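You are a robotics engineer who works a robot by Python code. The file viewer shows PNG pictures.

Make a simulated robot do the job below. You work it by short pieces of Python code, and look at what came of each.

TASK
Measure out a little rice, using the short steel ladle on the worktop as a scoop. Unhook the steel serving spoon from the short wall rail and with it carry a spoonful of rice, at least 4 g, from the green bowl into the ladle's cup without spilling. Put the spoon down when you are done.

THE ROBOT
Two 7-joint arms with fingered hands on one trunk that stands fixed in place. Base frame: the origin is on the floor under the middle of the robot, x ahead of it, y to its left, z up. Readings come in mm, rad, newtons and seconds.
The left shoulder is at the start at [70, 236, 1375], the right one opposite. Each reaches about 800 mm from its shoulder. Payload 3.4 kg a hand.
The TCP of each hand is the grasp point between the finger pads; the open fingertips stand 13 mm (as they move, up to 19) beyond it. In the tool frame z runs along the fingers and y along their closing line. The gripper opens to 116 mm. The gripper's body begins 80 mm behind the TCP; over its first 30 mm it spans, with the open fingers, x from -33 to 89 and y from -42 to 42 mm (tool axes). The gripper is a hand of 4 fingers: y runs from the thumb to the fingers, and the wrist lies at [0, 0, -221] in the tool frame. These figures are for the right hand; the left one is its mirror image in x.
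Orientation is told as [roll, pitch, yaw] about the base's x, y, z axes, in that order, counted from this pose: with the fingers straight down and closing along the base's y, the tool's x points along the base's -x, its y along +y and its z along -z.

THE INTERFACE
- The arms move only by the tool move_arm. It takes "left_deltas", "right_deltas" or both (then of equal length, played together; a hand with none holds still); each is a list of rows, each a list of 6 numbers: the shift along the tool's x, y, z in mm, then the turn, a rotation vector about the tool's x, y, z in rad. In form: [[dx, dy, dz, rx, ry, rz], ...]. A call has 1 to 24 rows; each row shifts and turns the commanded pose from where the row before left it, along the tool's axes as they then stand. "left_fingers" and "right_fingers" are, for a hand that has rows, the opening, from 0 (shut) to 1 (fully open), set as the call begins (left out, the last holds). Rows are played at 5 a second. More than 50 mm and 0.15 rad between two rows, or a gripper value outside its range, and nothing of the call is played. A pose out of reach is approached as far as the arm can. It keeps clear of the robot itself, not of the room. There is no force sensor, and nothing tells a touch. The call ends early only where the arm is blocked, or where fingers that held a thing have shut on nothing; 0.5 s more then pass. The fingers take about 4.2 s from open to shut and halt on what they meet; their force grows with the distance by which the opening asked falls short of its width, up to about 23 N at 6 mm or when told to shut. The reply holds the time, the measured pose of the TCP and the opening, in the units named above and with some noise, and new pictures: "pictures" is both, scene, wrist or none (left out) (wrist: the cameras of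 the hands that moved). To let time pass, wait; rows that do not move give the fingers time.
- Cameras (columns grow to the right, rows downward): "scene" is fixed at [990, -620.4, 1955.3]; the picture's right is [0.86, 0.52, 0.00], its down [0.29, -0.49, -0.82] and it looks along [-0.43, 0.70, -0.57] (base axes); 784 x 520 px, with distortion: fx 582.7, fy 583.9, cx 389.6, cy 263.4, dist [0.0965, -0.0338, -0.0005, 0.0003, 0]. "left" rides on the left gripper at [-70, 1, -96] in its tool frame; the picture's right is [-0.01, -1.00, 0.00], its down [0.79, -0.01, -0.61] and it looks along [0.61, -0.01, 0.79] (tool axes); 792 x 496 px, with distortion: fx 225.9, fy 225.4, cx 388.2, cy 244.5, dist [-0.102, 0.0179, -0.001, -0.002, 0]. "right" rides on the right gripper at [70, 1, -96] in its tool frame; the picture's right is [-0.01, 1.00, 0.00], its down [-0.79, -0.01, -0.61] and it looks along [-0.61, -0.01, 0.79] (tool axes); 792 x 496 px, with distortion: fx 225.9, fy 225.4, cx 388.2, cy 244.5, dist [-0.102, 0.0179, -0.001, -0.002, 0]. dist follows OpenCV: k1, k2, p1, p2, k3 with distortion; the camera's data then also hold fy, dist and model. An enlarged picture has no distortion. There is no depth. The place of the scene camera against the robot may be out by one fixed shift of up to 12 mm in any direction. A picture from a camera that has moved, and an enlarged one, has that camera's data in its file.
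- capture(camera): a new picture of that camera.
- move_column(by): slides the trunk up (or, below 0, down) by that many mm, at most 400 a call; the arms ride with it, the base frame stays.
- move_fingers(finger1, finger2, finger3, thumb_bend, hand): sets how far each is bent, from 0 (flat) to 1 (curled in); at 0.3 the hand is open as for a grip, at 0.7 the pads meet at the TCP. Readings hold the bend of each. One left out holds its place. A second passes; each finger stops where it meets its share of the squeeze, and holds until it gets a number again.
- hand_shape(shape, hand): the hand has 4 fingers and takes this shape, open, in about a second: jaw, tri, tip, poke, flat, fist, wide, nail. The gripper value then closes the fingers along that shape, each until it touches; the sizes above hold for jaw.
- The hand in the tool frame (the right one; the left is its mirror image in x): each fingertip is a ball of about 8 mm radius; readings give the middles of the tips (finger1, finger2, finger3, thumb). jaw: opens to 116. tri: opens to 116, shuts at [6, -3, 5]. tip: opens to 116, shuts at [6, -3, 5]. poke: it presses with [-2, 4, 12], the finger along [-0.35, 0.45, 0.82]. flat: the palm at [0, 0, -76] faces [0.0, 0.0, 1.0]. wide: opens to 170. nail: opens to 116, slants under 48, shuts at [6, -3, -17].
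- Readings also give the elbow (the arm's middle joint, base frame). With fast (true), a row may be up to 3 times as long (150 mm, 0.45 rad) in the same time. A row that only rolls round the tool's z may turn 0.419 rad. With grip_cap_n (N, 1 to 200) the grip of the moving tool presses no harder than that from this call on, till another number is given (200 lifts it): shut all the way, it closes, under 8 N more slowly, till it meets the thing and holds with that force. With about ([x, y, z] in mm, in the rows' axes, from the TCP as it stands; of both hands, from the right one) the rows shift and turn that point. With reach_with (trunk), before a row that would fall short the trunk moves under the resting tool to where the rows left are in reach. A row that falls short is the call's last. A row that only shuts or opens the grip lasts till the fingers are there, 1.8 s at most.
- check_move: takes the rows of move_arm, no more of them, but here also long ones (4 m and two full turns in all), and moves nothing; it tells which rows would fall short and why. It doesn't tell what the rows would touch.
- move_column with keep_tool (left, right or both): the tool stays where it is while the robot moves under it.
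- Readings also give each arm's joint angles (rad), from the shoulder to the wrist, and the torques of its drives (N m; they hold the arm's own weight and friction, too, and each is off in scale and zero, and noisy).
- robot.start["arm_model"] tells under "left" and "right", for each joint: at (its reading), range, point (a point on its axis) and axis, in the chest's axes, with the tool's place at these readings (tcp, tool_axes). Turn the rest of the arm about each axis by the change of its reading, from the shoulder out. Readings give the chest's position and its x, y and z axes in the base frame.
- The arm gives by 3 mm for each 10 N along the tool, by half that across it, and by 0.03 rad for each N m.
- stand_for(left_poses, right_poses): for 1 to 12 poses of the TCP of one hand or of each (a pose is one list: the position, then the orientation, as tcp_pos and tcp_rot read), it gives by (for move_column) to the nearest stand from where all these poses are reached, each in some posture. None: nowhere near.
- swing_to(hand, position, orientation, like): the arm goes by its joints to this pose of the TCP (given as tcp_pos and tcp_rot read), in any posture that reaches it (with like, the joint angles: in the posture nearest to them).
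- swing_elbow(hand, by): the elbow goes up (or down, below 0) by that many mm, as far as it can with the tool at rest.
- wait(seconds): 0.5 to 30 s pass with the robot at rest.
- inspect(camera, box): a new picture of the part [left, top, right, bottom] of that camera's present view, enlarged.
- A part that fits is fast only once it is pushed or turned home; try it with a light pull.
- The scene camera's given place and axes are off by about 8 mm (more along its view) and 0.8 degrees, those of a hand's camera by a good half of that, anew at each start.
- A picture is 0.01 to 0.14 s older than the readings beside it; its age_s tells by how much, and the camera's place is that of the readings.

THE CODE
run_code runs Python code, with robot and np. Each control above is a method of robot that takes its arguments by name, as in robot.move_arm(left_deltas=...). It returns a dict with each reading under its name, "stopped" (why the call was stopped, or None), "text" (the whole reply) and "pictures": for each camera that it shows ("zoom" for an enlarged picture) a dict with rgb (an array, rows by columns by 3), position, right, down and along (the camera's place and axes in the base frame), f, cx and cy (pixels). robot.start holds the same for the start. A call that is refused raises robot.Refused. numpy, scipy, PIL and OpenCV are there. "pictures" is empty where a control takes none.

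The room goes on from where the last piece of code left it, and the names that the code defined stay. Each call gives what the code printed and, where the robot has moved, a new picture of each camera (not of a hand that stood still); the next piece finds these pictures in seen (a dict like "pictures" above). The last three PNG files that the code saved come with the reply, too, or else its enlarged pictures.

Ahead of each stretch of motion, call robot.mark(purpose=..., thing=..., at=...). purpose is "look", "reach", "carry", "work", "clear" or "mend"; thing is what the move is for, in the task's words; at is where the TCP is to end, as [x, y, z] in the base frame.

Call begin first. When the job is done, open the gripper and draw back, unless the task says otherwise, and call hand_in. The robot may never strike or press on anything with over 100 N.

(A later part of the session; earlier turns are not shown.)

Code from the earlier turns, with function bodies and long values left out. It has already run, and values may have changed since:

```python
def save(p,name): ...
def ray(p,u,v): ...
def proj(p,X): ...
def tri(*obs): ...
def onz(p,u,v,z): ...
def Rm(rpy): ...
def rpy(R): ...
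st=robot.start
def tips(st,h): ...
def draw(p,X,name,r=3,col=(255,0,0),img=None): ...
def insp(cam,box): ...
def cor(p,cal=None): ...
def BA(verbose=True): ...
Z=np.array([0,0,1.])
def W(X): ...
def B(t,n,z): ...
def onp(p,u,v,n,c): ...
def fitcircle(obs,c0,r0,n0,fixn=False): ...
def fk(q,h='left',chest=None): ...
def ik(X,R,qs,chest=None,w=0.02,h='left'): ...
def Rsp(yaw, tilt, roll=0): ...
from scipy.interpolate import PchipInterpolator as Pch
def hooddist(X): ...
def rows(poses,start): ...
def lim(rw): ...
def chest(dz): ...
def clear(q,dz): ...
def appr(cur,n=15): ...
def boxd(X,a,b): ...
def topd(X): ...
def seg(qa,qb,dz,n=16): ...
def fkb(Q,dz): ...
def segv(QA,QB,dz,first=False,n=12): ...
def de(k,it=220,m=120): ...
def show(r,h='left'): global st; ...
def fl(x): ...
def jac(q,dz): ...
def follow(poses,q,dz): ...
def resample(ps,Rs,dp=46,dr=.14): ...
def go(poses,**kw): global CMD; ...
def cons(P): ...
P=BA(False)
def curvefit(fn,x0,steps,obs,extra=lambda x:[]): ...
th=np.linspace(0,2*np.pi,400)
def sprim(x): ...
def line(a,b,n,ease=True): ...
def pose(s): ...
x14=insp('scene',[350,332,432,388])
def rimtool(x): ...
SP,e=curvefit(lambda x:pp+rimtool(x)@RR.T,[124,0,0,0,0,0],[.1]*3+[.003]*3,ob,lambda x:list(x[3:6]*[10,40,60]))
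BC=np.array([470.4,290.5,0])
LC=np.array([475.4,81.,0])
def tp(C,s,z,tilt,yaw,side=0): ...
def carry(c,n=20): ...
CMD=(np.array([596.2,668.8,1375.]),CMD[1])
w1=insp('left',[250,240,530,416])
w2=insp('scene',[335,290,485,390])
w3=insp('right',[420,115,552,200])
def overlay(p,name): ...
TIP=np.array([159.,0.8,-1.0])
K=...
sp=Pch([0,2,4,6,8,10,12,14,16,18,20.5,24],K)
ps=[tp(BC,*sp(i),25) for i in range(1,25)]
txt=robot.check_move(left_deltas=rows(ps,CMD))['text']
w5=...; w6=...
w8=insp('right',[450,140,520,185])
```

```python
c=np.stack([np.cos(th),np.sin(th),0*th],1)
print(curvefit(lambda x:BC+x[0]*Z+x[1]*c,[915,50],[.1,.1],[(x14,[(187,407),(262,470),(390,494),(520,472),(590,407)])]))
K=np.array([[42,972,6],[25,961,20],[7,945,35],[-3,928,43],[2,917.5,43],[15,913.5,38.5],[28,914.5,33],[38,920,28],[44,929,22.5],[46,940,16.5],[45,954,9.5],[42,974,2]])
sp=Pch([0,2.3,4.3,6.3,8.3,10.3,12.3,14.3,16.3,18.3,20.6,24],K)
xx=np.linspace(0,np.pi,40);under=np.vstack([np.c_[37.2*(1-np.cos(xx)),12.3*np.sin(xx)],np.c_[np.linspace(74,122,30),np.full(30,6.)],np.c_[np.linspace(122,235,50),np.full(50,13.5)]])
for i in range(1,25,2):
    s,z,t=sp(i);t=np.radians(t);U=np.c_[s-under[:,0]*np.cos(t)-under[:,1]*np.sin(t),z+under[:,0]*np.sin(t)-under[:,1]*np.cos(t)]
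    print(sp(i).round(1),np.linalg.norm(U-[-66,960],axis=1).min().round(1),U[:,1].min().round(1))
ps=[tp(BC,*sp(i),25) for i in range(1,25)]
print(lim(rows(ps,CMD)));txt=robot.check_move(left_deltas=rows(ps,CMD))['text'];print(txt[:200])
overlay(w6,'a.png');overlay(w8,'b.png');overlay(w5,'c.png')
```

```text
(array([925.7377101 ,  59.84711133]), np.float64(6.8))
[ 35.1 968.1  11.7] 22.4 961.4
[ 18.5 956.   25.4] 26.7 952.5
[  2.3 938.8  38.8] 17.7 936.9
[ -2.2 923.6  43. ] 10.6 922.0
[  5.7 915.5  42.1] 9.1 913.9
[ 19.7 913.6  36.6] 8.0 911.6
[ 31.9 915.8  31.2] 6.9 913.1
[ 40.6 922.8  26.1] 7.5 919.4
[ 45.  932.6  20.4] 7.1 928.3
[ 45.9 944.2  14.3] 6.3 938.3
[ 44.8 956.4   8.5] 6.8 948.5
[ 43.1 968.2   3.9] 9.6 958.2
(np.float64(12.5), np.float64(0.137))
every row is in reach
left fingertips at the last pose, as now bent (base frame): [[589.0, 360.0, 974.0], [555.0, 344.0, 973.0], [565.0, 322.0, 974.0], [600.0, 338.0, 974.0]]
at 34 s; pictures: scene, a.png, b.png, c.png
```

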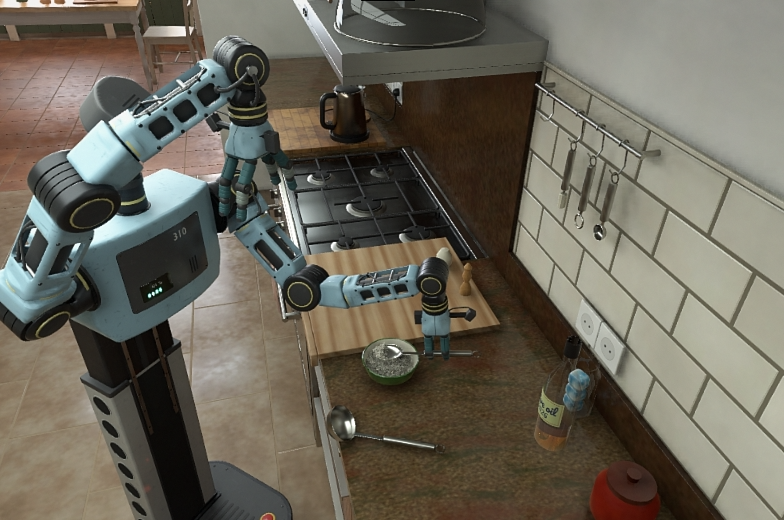

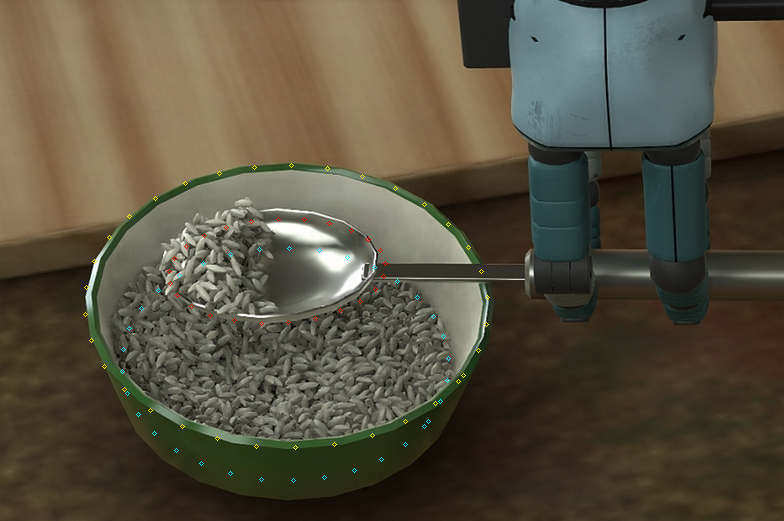

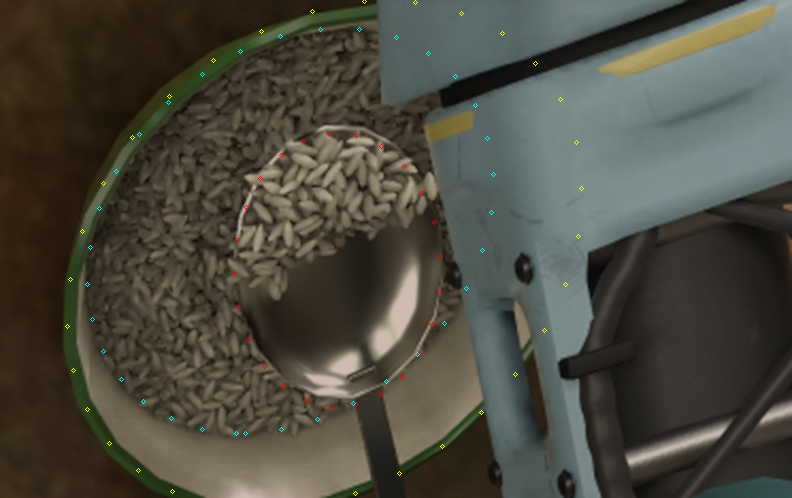

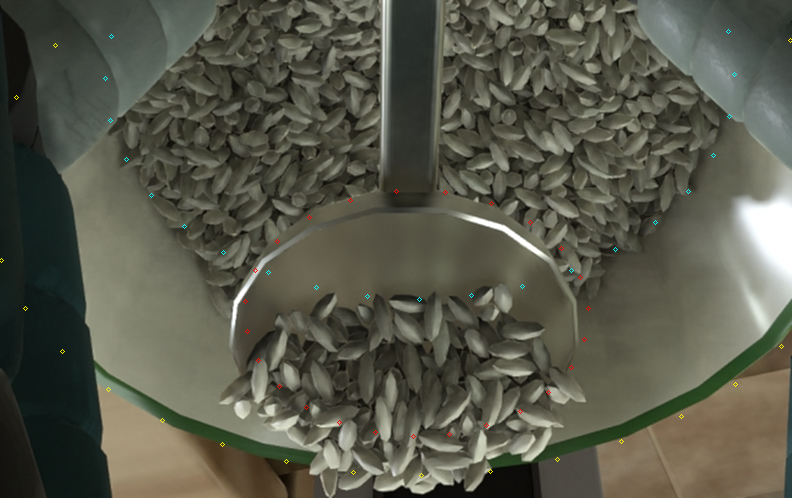

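```python
K=np.array([[42,972,6],[24,961,20],[5,945,35],[-5,928,43.5],[0,917.5,43.5],[13,914,39],[26,915,33.5],[35,920.5,28.5],[42,929.5,23],[45,940.5,16.7],[45,954,9.7],[42,975,2]])
sp=Pch([0,2.3,4.3,6.3,8.3,10.3,12.3,14.3,16.3,18.3,20.6,24],K)
ps=[tp(BC,*sp(i),25) for i in range(1,25)];print(lim(rows(ps,CMD)))
robot.mark(purpose='work',thing='rice in the green bowl',at=fl(ps[-1][0].round()))
r=go(ps)
v7=insp('scene',[350,322,440,382]);v8=insp('right',[450,140,520,185]);v9=insp('left',[330,312,446,386])
```

```text
(np.float64(12.7), np.float64(0.136))
38.9 stopped None tcp [577.6, 339.0, 979.4] [168.7 648.1 979.4] [-0.005, -0.035, 0.43] gap 7.9 
 q [0.785, -0.01, 0.367, 1.126, -0.276, -1.826, 1.662] elbow [282.7, 243.2, 1141.6] chest [3.4, 2.5, 1315.0] 
 tq [13.49, 1.53, -1.31, 5.37, 0.08, -0.09, -0.04]
 err [ 0.9 -0.2 -0.1] [ 0.005 -0.     0.006]
at 39 s; pictures: scene, left, 092_zoom.png, 093_zoom.png, 094_zoom.png
```

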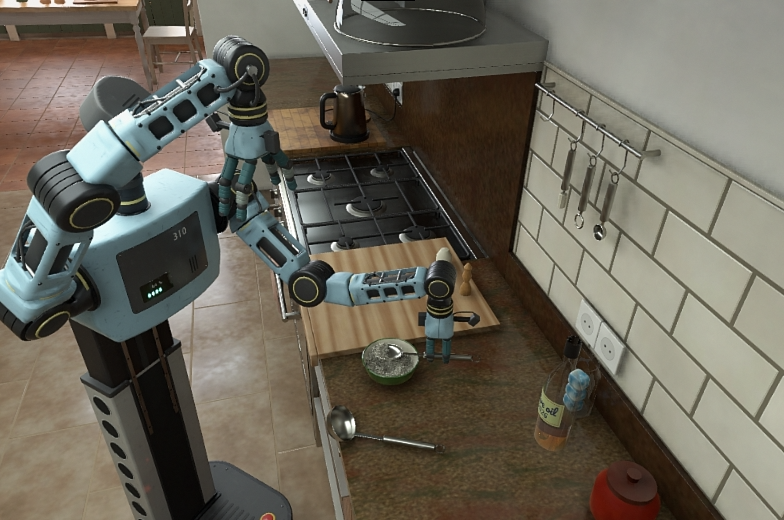

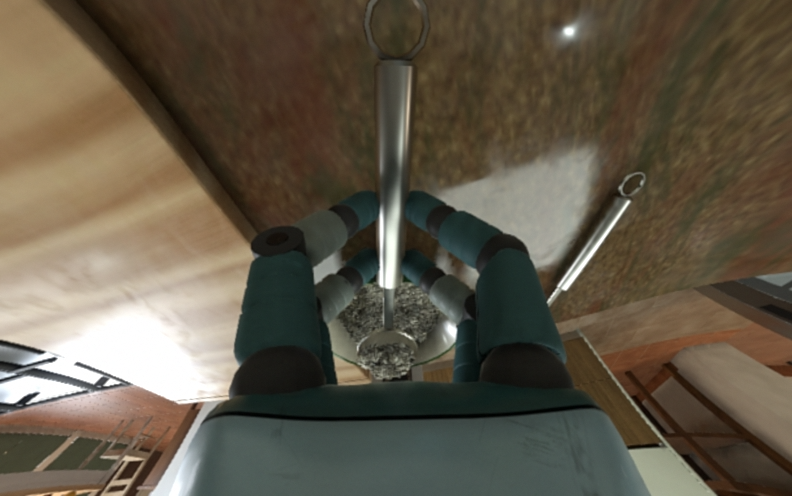

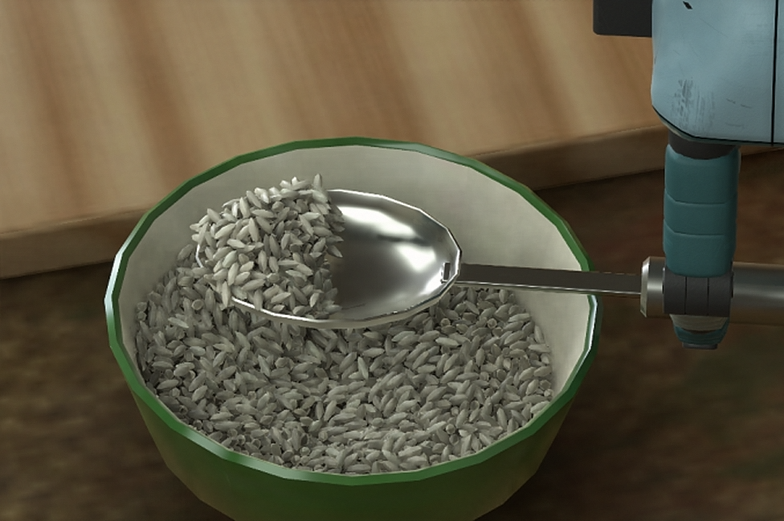

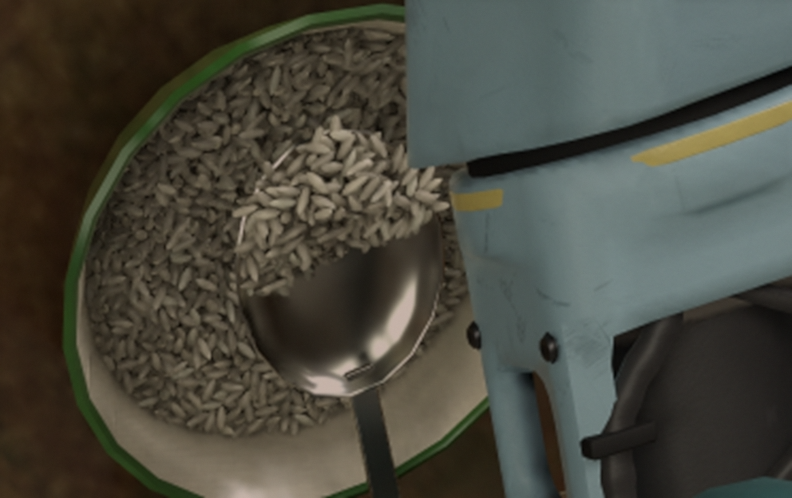

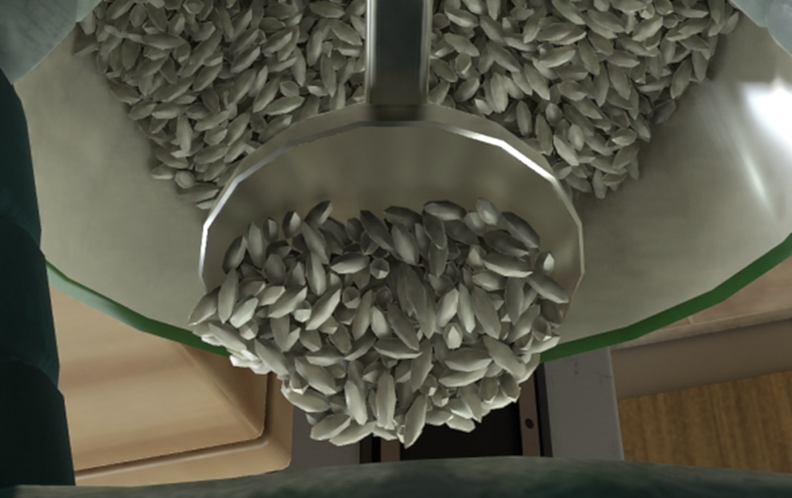

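```python
u1=insp('left',[510,160,720,320]);X=[P[k] for k in('lring','lh0','lh1')];draw(cor(u1),X,'a.png');print(proj(cor(u1),X))
for yaw in (16,8):
    JOB=[tp(BC,42,990,3,25),tp(LC,-25,985,5,yaw),tp(LC,-15,945,7,yaw),tp(LC,18,924,12,yaw),tp(LC,18,923,35,yaw),tp(LC,16,925,50,yaw),tp(LC,13,929,65,yaw),tp(LC,11,932,75,yaw),tp(LC,10,933,85,yaw)]
    print(yaw,robot.check_move(left_deltas=rows(JOB,CMD))['text'][:300])
    al=[CMD]
    for j in JOB: al+=line(al[-1],j,5)
    Q,E=follow(al[1:],np.array(st['left_joint angles']),-61);J=fkb(Q,-61)[2]
    for i in range(4,45,5): print('  ',Q[i].round(2),J[i,3].round(),J[i,5].round(),round(E[i],3))
```

```text
[[452.88026745  82.06100041]
 [209.34663114 381.71149409]
 [428.45634936 121.47574504]]
16 every row is in reach
left fingertips at the last pose, as now bent (base frame): [[483.0, 97.0, 1109.0], [479.0, 96.0, 1071.0], [486.0, 72.0, 1071.0], [490.0, 73.0, 1109.0]]
   [ 0.79 -0.01  0.36  1.16 -0.28 -1.86  1.66] [ 285.  242. 1143.] [ 566.  334. 1218.] 0.0
   [ 1.27 -0.22  0.23  0.24 -0.32 -1.43  2.01] [ 336.  182. 1264.] [ 632.  126. 1219.] 0.004
   [ 1.05 -0.27  0.2   0.52 -0.36 -1.46  1.98] [ 316.  169. 1210.] [ 616.  121. 1183.] 0.0
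   [ 0.72 -0.36  0.11  1.04 -0.43 -1.56  1.93] [ 263.  142. 1142.] [ 564.  106. 1173.] 0.0
   [ 0.33 -0.4  -0.16  1.63 -0.59 -1.45  1.95] [ 180.  126. 1089.] [ 462.   76. 1195.] 0.0
   [ 0.11 -0.35 -0.35  1.86 -0.73 -1.29  2.04] [ 127.  133. 1067.] [ 396.   58. 1189.] 0.0
   [-0.07 -0.24 -0.52  2.   -0.96 -1.12  2.24] [  77.  156. 1053.] [ 336.   40. 1166.] 0.0
   [-0.17 -0.16 -0.62  2.03 -1.18 -1.02  2.44] [  50.  177. 1048.] [ 300.   30. 1143.] 0.0
   [-0.23 -0.06 -0.71  2.02 -1.44 -0.98  2.71] [  31.  201. 1046.] [ 268.   21. 1111.] 0.0
8 left hand would fall short: row 2 (row 2: the arm is stretched; short by 20.0 mm and 0.017 rad; another posture of the arm reaches the last pose; with reach_with the robot looks for a place from which the rows are in reach)
left fingertips at the last pose, as now bent (base frame): [[485.0, 96.0, 1
   [ 0.79 -0.01  0.36  1.16 -0.28 -1.86  1.66] [ 285.  242. 1143.] [ 566.  334. 1218.] 0.0
   [ 1.25 -0.26  0.21  0.27 -0.31 -1.43  1.91] [ 333.  172. 1260.] [ 628.  106. 1220.] 0.029
   [ 1.24 -0.25  0.21  0.17 -0.32 -1.3   1.94] [ 332.  172. 1257.] [ 619.  101. 1183.] 0.003
   [ 1.69 -0.4  -2.57  0.03 -2.86 -1.86  2.7 ] [ 318.  114. 1323.] [ 598.    5. 1373.] 1.689
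   [ 0.63  0.32 -0.86  1.74  0.13 -1.52  2.54] [ 243.  301. 1111.] [ 432.   74. 1187.] 0.179
   [ 0.59  0.37 -0.92  1.89 -0.07 -1.52  2.64] [ 232.  314. 1107.] [ 394.   69. 1189.] 0.0
   [ 0.51  0.44 -1.05  2.06 -0.4  -1.51  2.78] [ 210.  331. 1098.] [ 331.   60. 1166.] 0.0
   [ 0.46  0.48 -1.16  2.11 -0.65 -1.5   2.88] [ 196.  339. 1094.] [ 294.   55. 1143.] 0.001
   [ 0.42  0.5  -1.27  2.11 -0.92 -1.51  2.99] [ 183.  344. 1089.] [ 262.   50. 1111.] 0.001
at 39 s; pictures: scene, a.png
```

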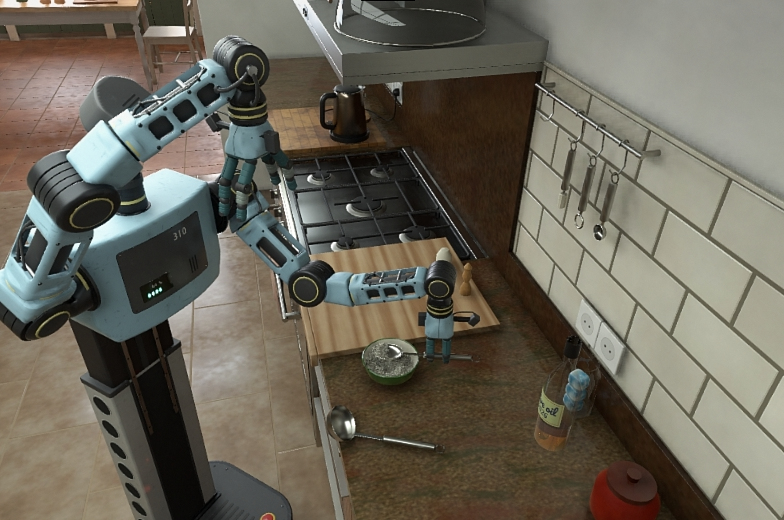

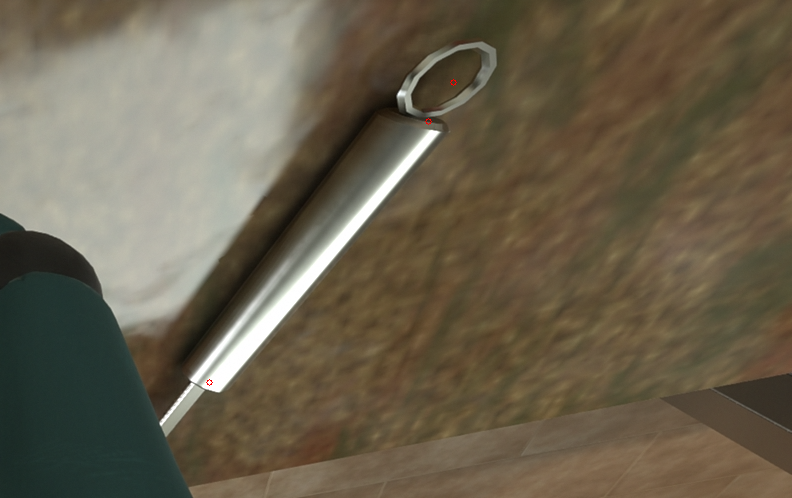

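```python
def tq(x,y,z,tilt,yaw):
    R=Rsp(yaw,tilt);return (np.array([x,y,z])-R@TIP,R)
t0=CMD[0]+CMD[1]@TIP
K=np.array([[*t0,2,25],[438,258,985,2.5,25.5],[455,195,987,4,28],[473,130,976,6,30],[483,86,948,8,30]])
d=np.r_[0,np.cumsum(np.linalg.norm(np.diff(K[:,:3],axis=0),axis=1))];sp=Pch(d/d[-1],K);s=np.linspace(0,1,25)[1:];s=3*s*s-2*s**3
ps=[tq(*k) for k in sp(s)];print(lim(rows(ps,CMD)))
JOB=[tp(LC,18,924,12,27),tp(LC,18,923,35,22),tp(LC,16,925,50,20),tp(LC,13,929,65,18),tp(LC,11,932,75,16),tp(LC,10,933,85,14)]
txt=robot.check_move(left_deltas=rows(ps[1::2]+JOB,CMD))['text'];print(txt[:200])
print(follow(ps,np.array(st['left_joint angles']),-61)[0][-1].round(2))
if txt.startswith('every'):
    robot.mark(purpose='carry',thing='spoonful of rice',at=fl(ps[-1][0].round()))
    r=go(ps)
    u2=insp('scene',[312,378,432,458]);u3=insp('right',[375,135,455,205]);u4=insp('left',[310,290,466,388])
    overlay(u2,'a.png');overlay(u3,'b.png');overlay(u4,'c.png')
```

```text
(np.float64(11.7), np.float64(0.011))
every row is in reach
left fingertips at the last pose, as now bent (base frame): [[484.0, 97.0, 1109.0], [480.0, 96.0, 1071.0], [486.0, 72.0, 1071.0], [490.0, 73.0, 1109.0]]
[ 0.86 -0.29  0.21  0.9  -0.43 -1.62  2.1 ]
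44.1 stopped None tcp [620.8, 163.6, 969.2] [323.3 554.7 969.2] [-0.002, -0.142, 0.521] gap 7.9 
 q [0.846, -0.257, 0.138, 0.927, -0.354, -1.637, 2.131] elbow [287.3, 169.5, 1163.1] chest [4.1, 0.5, 1314.2] 
 tq [13.38, -2.66, -1.55, 5.74, -0.07, 0.18, 0.03]
 err [ 0.9 -0.5  0.1] [ 0.002 -0.002  0.003]
at 44 s; pictures: scene, left, a.png, b.png, c.png
```

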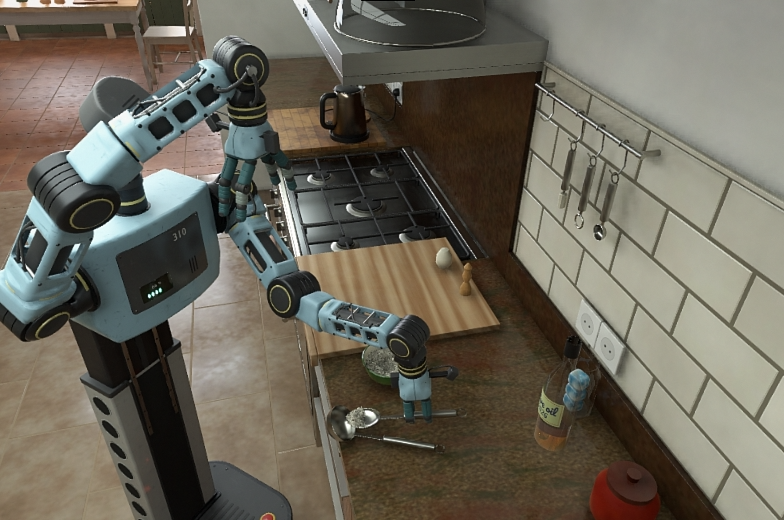

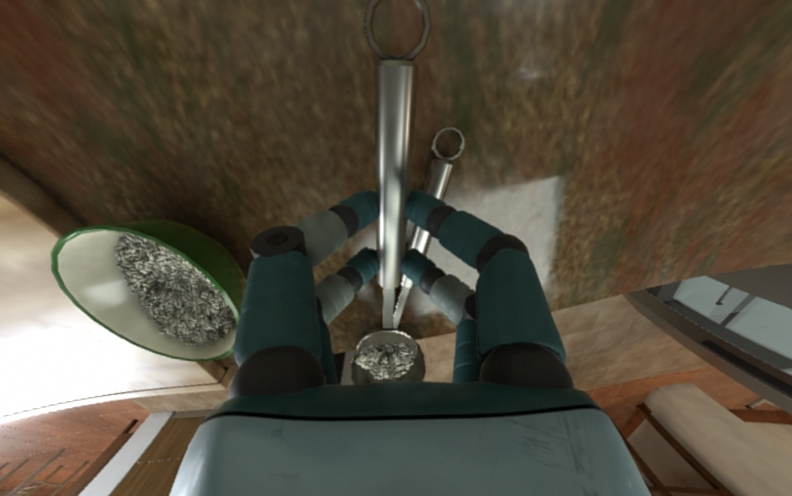

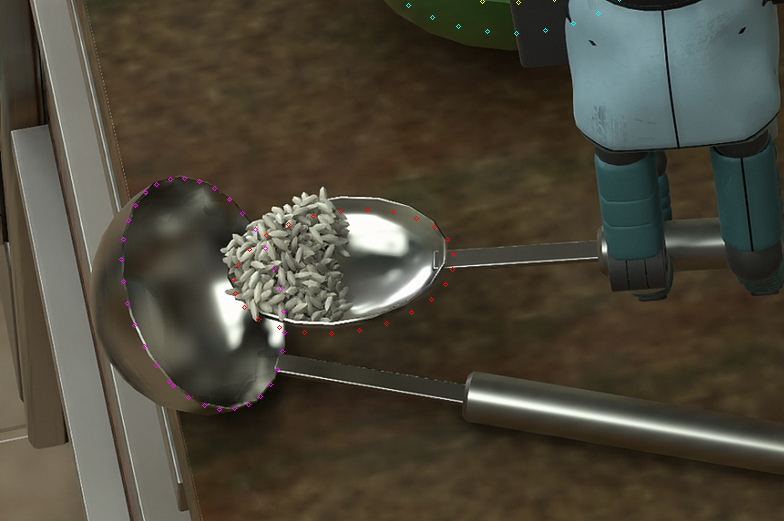

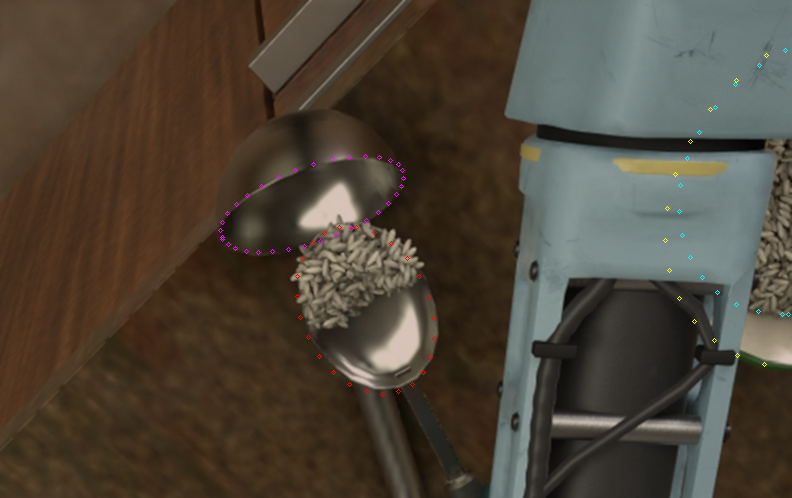

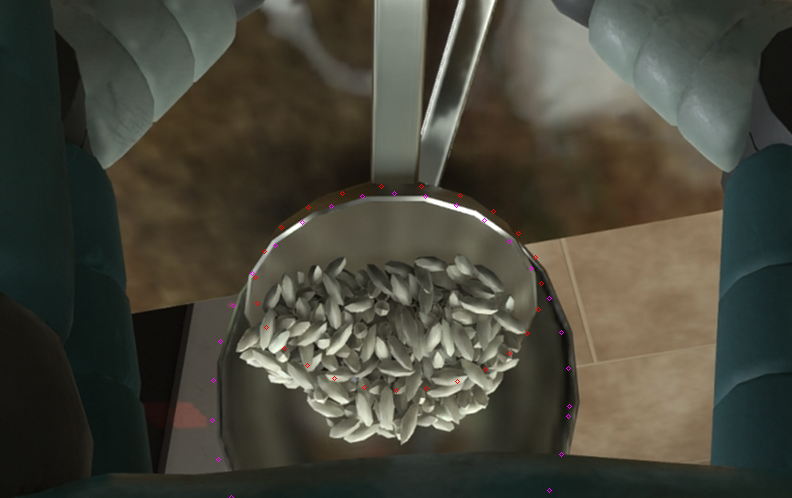

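```python
TIP=np.array([160.5,2.8,-2.5]);LC=np.array([475.7,80.1,0])
a=tp(LC,17,924.5,13,27)
ps=line(CMD,a,9)
for u in np.linspace(0,1,16)[1:]: ps.append(tp(LC,17,924.5,13+u*32,27-6*u))
print(lim(rows(ps,CMD)));txt=robot.check_move(left_deltas=rows(ps,CMD))['text'];print(txt[:200])
if txt.startswith('every'):
    robot.mark(purpose='work',thing="rice into the ladle's cup",at=fl(ps[-1][0].round()))
    r=go(ps)
    u2=insp('scene',[305,385,405,452]);u3=insp('right',[375,135,455,205]);u4=insp('left',[310,290,466,388])
```

```text
(np.float64(6.1), np.float64(0.038))
every row is in reach
left fingertips at the last pose, as now bent (base frame): [[580.0, 131.0, 1047.0], [555.0, 123.0, 1020.0], [563.0, 99.0, 1020.0], [589.0, 109.0, 1046.0]]
49.3 stopped None tcp [570.0, 112.3, 1035.2] [ 323.6  482.5 1035.2] [-0.006, -0.782, 0.373] gap 8.0 
 q [0.312, -0.124, -0.469, 1.763, -0.529, -1.529, 2.299] elbow [178.9, 191.2, 1066.4] chest [2.7, 0.8, 1314.0] 
 tq [8.53, -4.52, -0.09, 5.9, -0.59, 0.52, 0.04]
 err [ 1.6 -0.4 -1. ] [ 0.001  0.003 -0.005]
at 50 s; pictures: scene, left, 108_zoom.png, 109_zoom.png, 110_zoom.png
```

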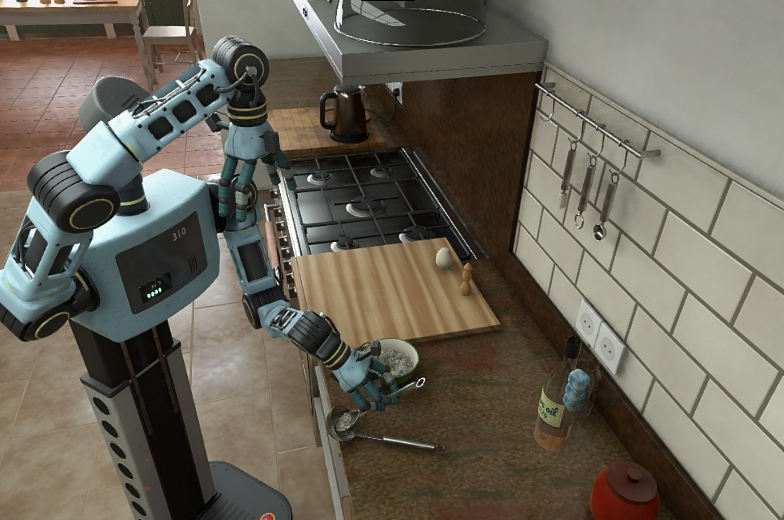

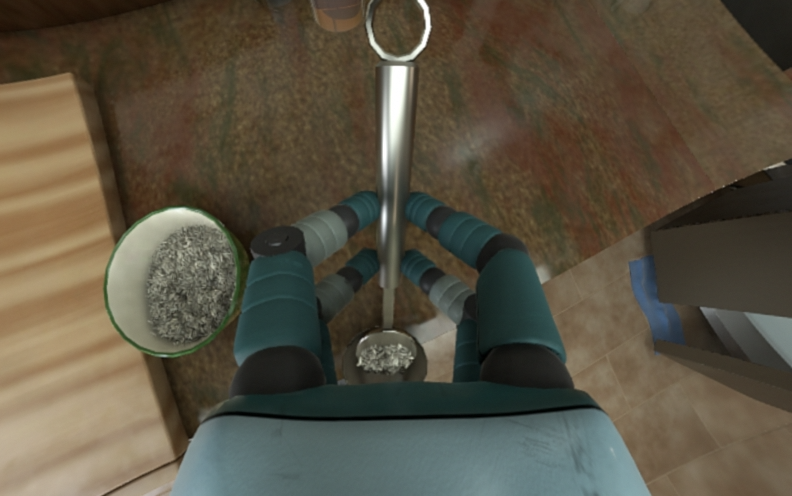

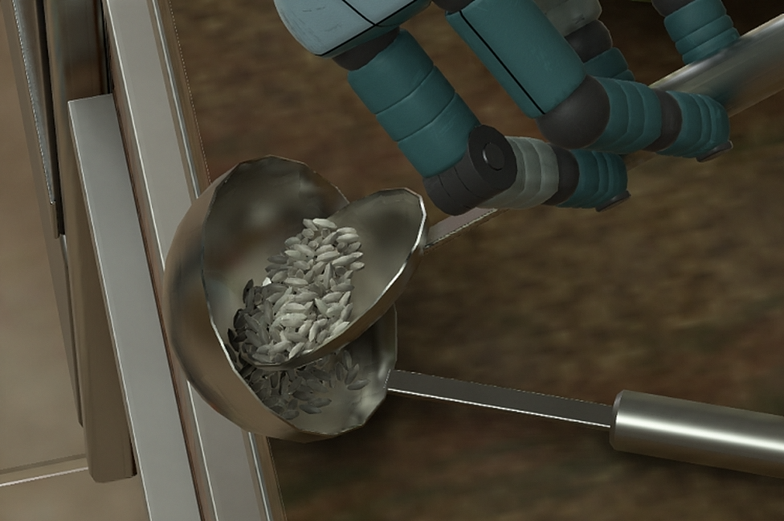

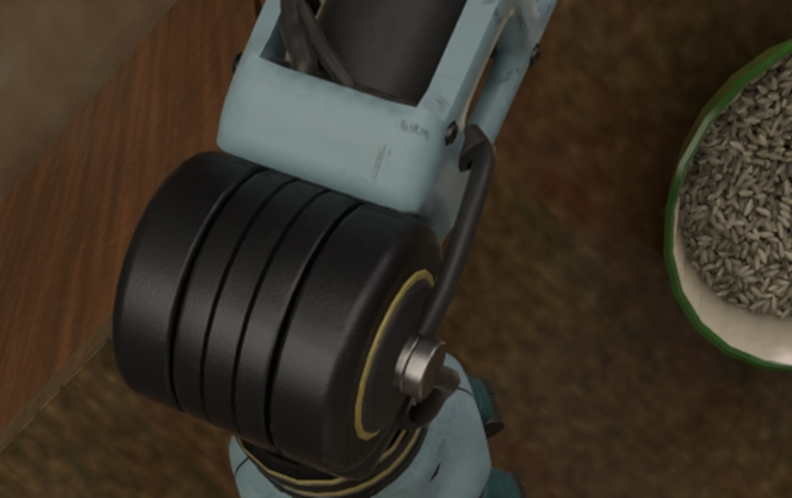

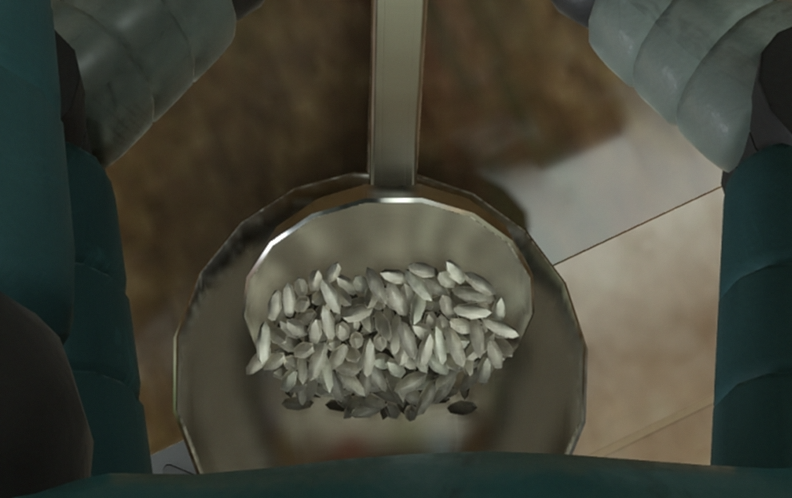

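```python
ps=[tp(LC,17.5-1.5*u*u,924.5+2.5*u,45+u*31,21-4*u) for u in np.linspace(0,1,23)[1:]]
txt=robot.check_move(left_deltas=rows(ps,CMD))['text'];print(txt[:200])
if txt.startswith('every'):
    robot.mark(purpose='work',thing="rice into the ladle's cup",at=fl(ps[-1][0].round()))
    r=go(ps)
    u2=insp('scene',[305,385,405,452]);u4=insp('left',[310,290,466,388])
```

```text
every row is in reach
left fingertips at the last pose, as now bent (base frame): [[506.0, 100.0, 1099.0], [497.0, 99.0, 1062.0], [504.0, 75.0, 1062.0], [513.0, 78.0, 1098.0]]
55.1 stopped None tcp [499.8, 85.2, 1082.0] [ 293.2  413.7 1082. ] [-0.016, -1.325, 0.305] gap 8.0 
 q [0.065, 0.115, -0.838, 2.019, -1.049, -1.321, 2.646] elbow [105.5, 247.1, 1041.3] chest [2.7, 0.2, 1315.7] 
 tq [4.92, -3.08, 1.32, 6.22, -0.88, 0.54, -0.04]
 err [-0.9  0.4 -0.1] [ 0.008  0.001 -0.002]
at 56 s; pictures: scene, left, 114_zoom.png, 115_zoom.png
```

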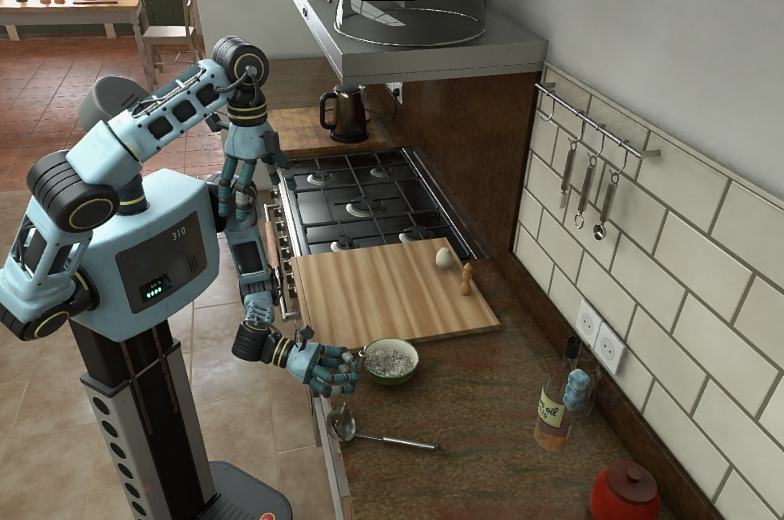

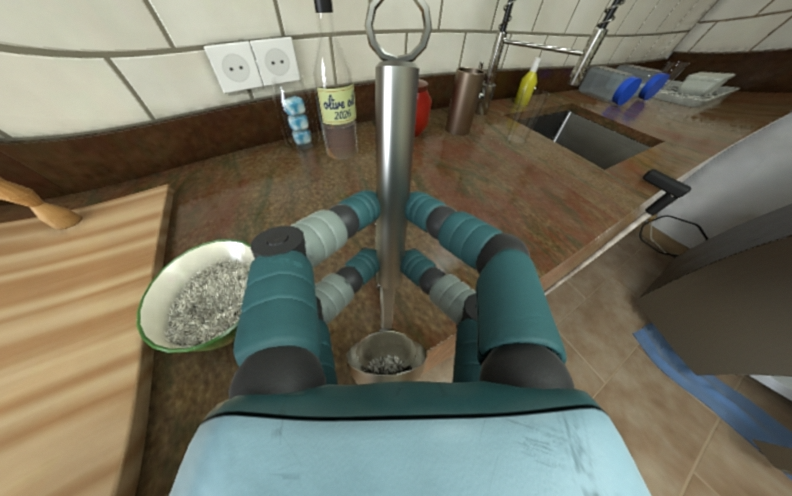

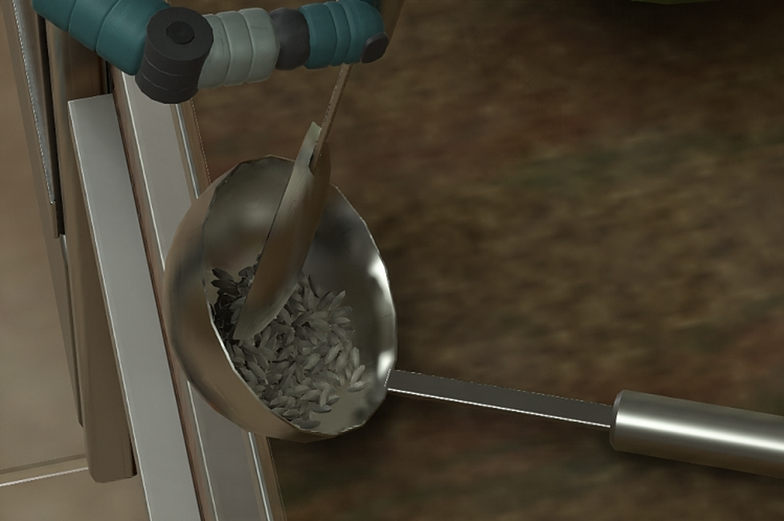

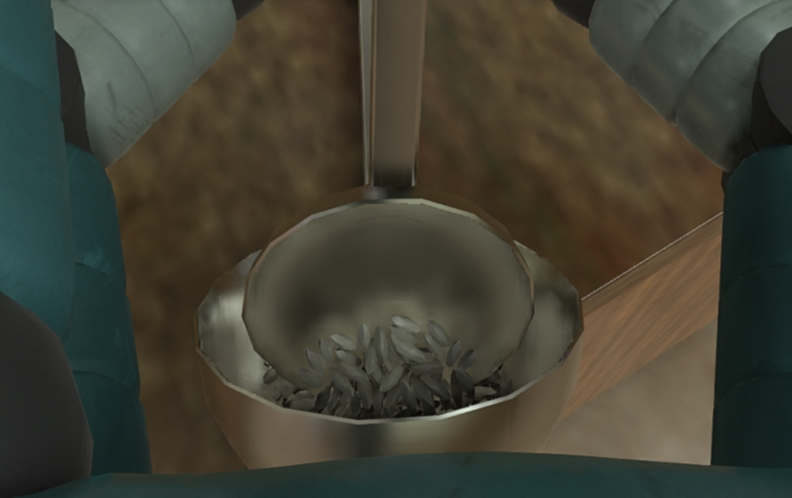

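```python
ps=[tp(LC,16-4*u,927+8*u,76+u*13,17-3*u) for u in np.linspace(0,1,13)[1:]]
txt=robot.check_move(left_deltas=rows(ps,CMD))['text'];print(txt[:250])
if txt.startswith('every'):
    robot.mark(purpose='work',thing="rice into the ladle's cup",at=fl(ps[-1][0].round()))
    r=go(ps)
    u2=insp('scene',[305,385,405,452]);u4=insp('left',[310,290,466,388])
```

```text
every row is in reach
left fingertips at the last pose, as now bent (base frame): [[471.0, 90.0, 1114.0], [471.0, 91.0, 1076.0], [477.0, 67.0, 1076.0], [478.0, 67.0, 1113.0]]
58.5 stopped None tcp [470.4, 76.8, 1095.0] [ 278.3  386.9 1095. ] [-0.047, -1.558, 0.287] gap 8.0 
 q [0.012, 0.225, -0.956, 2.025, -1.325, -1.265, 2.852] elbow [90.6, 272.1, 1045.6] chest [2.5, 0.4, 1315.7] 
 tq [4.79, -3.21, 1.55, 5.93, -0.96, 0.22, 0.01]
 err [ 0.5  1.  -0.4] [ 0.004 -0.005 -0.001]
at 59 s; pictures: scene, left, 119_zoom.png, 120_zoom.png
```

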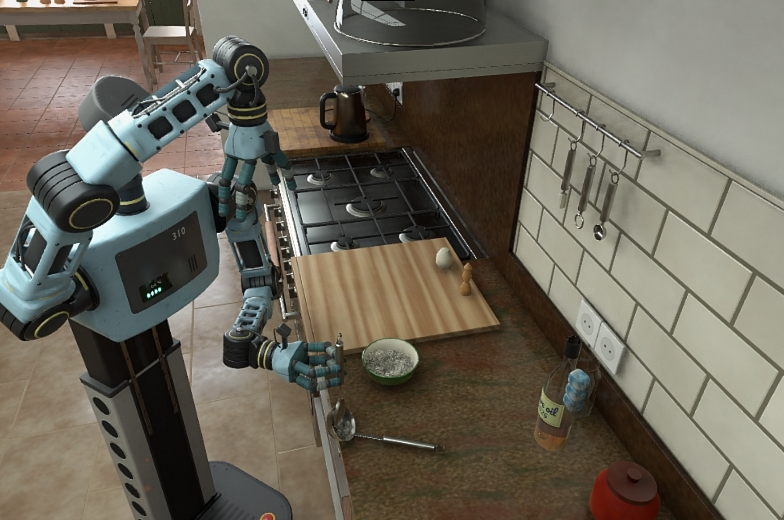

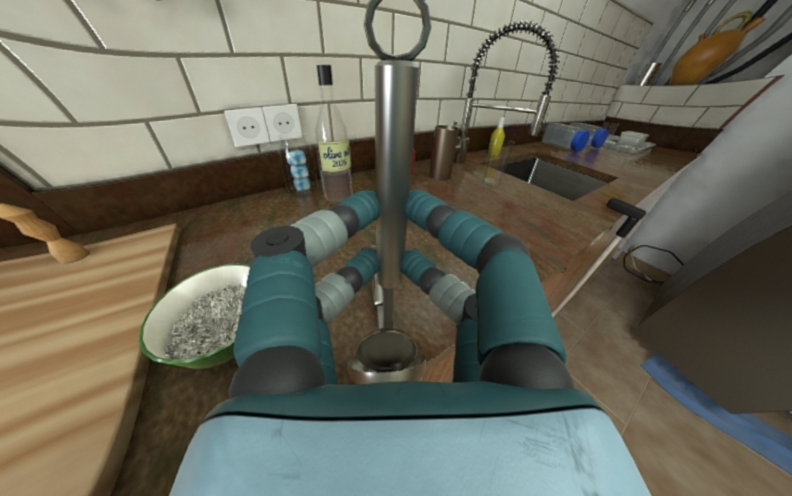

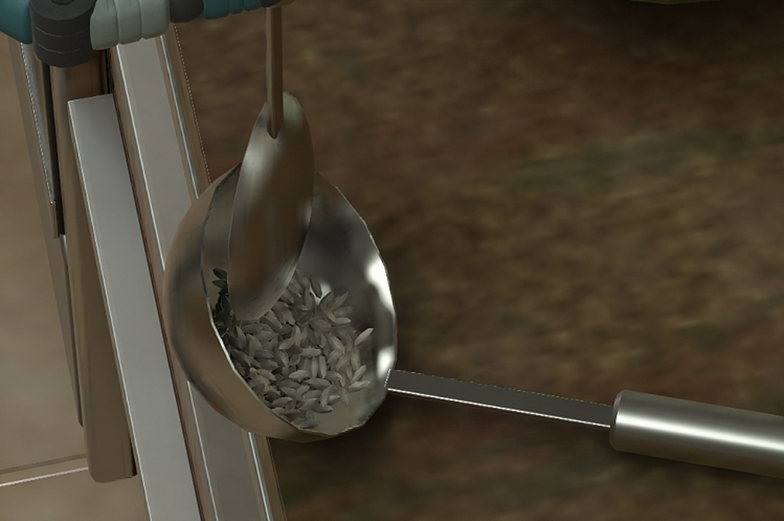

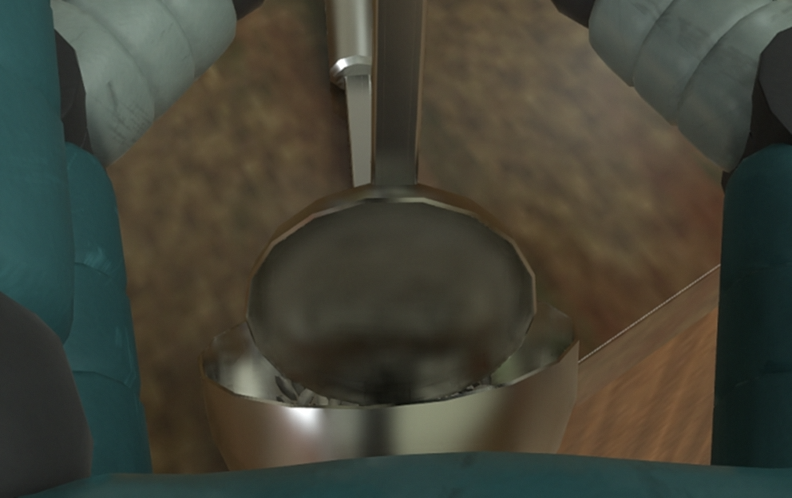

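```python
t0=CMD[0]+CMD[1]@TIP
K=np.array([[*t0,89,14],[480,82,953,78,16],[490,105,977,56,19],[478,160,975,28,22]])
sp=Pch([0,.28,.6,1],K);s=np.linspace(0,1,17)[1:];s=.4*s+.6*(3*s*s-2*s**3)
ps=[tq(*k) for k in sp(s)];print(lim(rows(ps,CMD)))
DOWN=(np.array([605,220,913.5]),Rsp(22,0))
txt=robot.check_move(left_deltas=rows(ps+[DOWN],CMD))['text'];print(txt[:250])
if txt.startswith('every'):
    robot.mark(purpose='carry',thing='steel serving spoon',at=fl(DOWN[0].round()))
    r=go(ps)
    u5=insp('scene',[312,402,378,446]);print(proj(cor(insp('left',[0,0,792,496])),LC+910*Z))
    u6=insp('left',[380,280,540,390]);u7=insp('scene',[290,330,490,480])
```

```text
(np.float64(20.9), np.float64(0.106))
every row is in reach
left fingertips at the last pose, as now bent (base frame): [[619.0, 240.0, 909.0], [583.0, 227.0, 909.0], [593.0, 203.0, 909.0], [628.0, 218.0, 908.0]]
62.4 stopped None tcp [611.4, 211.7, 1048.1] [ 282.6  582.  1048.1] [-0.003, -0.492, 0.381] gap 8.0 
 q [0.583, -0.077, -0.12, 1.559, -0.236, -1.703, 2.011] elbow [244.8, 214.0, 1101.9] chest [4.4, 1.4, 1315.3] 
 tq [11.57, -1.03, 0.1, 5.96, -0.25, 0.39, -0.03]
 err [-0.1  0.8 -0. ] [ 0.004 -0.003  0.003]
[[435.47831867 349.27893895]]
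at 62 s; pictures: scene, left, 125_zoom.png, 126_zoom.png, 127_zoom.png
```

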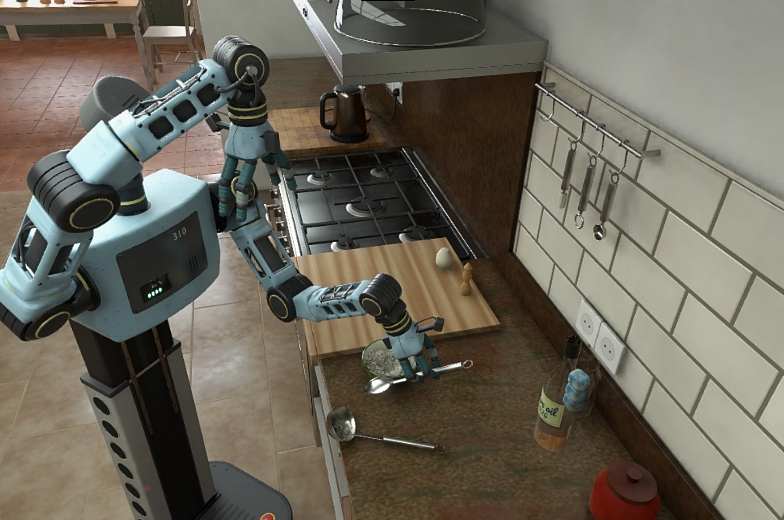

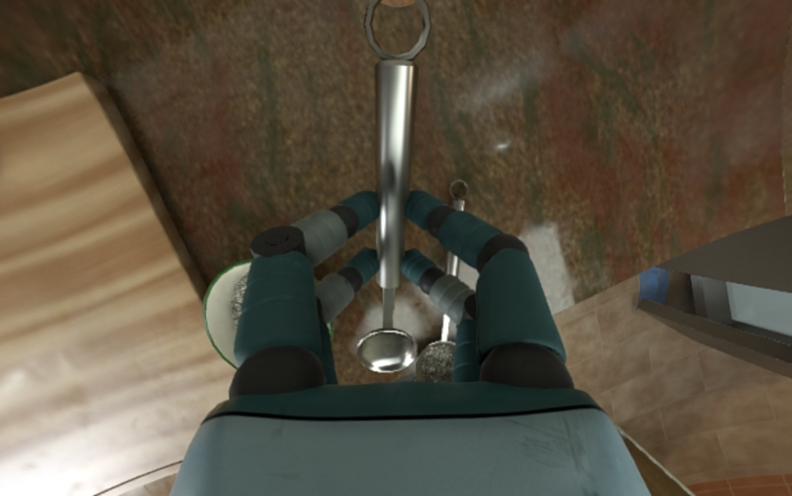

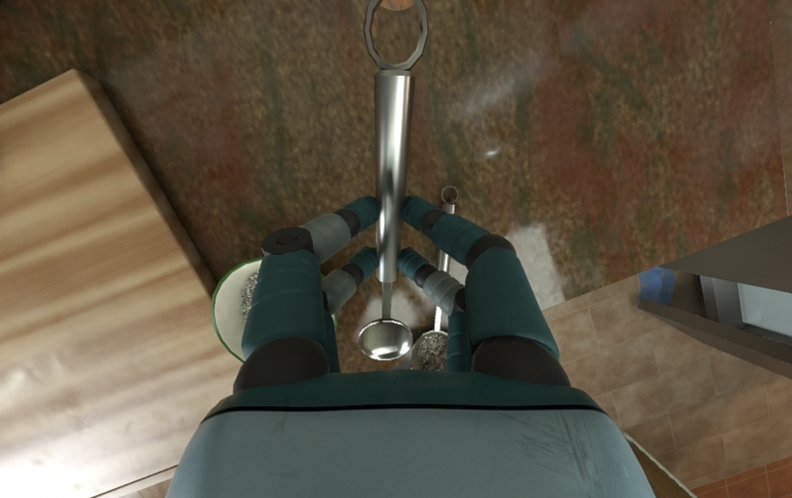

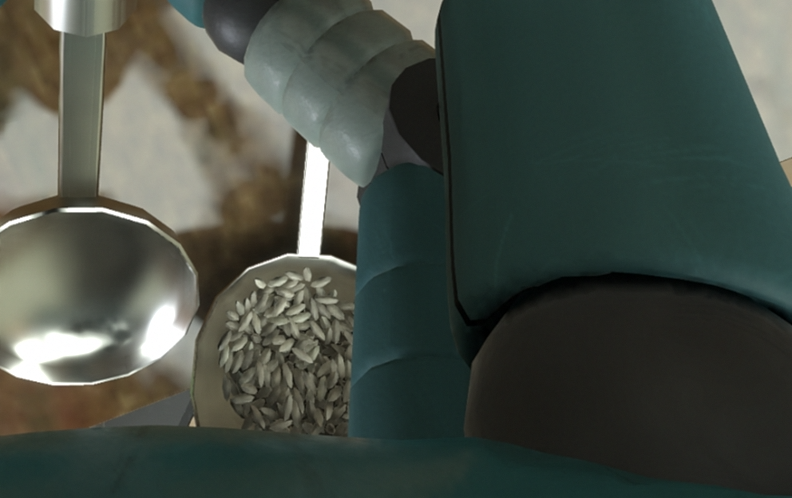

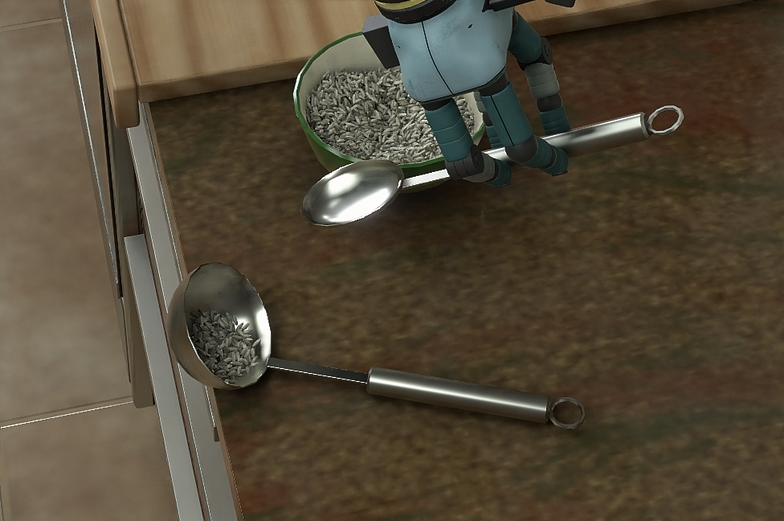

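```python
save(u5,'a.png')
C=np.array([475.4,81,939.4])
def sph(p,u,v,R=36.5):
    o,d=ray(cor(p),u,v);b=(o-C)@d;t=-b+np.sqrt(b*b-((o-C)@(o-C)-R*R));return o+t*d-C
pts=np.array([sph(u6,*uv) for uv in [(305,275),(265,285),(236,310),(223,350),(226,390),(250,425),(335,295),(352,315)]]+[sph(u7,*uv) for uv in [(192,312),(215,313),(240,320),(256,340),(257,362),(245,376),(228,382)]])
m=pts.mean(0);n=np.linalg.svd(pts-m)[2][2];d=abs(m@n);h=38-d
print(pts.round(),n.round(2),'depth',h,'cap ml',np.pi*h*h*(38-h/3)/1000)
```

```text
[[ 20.   7. -30.]
 [ 12.  17. -30.]
 [  2.  23. -29.]
 [-12.  22. -27.]
 [-22.  17. -24.]
 [-29.   6. -22.]
 [ 16.  -6. -32.]
 [ 12. -14. -32.]
 [-33.   6. -15.]
 [-23.  18. -22.]
 [ -8.  24. -26.]
 [  7.  19. -30.]
 [ 17.   6. -32.]
 [ 16.  -7. -32.]
 [ 10. -17. -30.]] [0.25 0.02 0.97] depth 11.275483541759453 cap ml 13.676440310628495
at 62 s; pictures: a.png
```

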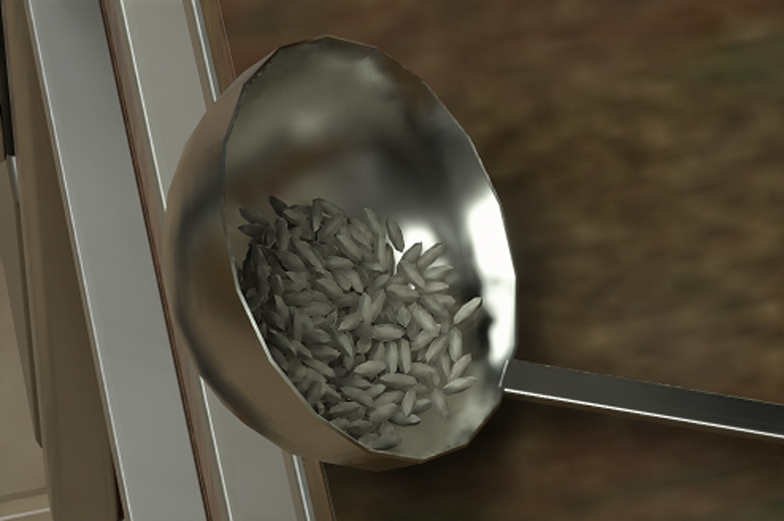

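```python
DOWN=(np.array([607,220,914.]),Rsp(22,0))
K=np.array([[*CMD[0],28],[608,219,945,4],[607,220,922,0],[*DOWN[0],0]])
sp=Pch([0,8,11.5,15],K)
ps=[(k[:3],Rsp(22,k[3])) for k in sp(np.r_[.5,1.5,np.arange(2.6,15,1.03),15])];print(lim(rows(ps,CMD)))
r=go(ps)
u7=insp('scene',[330,350,470,450]);u8=insp('left',[310,290,466,388])
```

```text
(np.float64(16.7), np.float64(0.071))
66.2 stopped None tcp [608.5, 220.9, 914.5] [274.1 586.5 914.5] [-0.003, -0.003, 0.382] gap 8.0 
 q [0.894, -0.054, 0.065, 0.677, -0.084, -1.562, 1.955] elbow [302.6, 227.1, 1168.3] chest [4.3, 1.4, 1315.3] 
 tq [13.15, -1.25, -0.5, 5.5, 0.03, -0.16, 0.02]
 err [1.5 0.9 0.5] [ 0.003 -0.003  0.002]
at 66 s; pictures: scene, left, 130_zoom.png, 131_zoom.png
```

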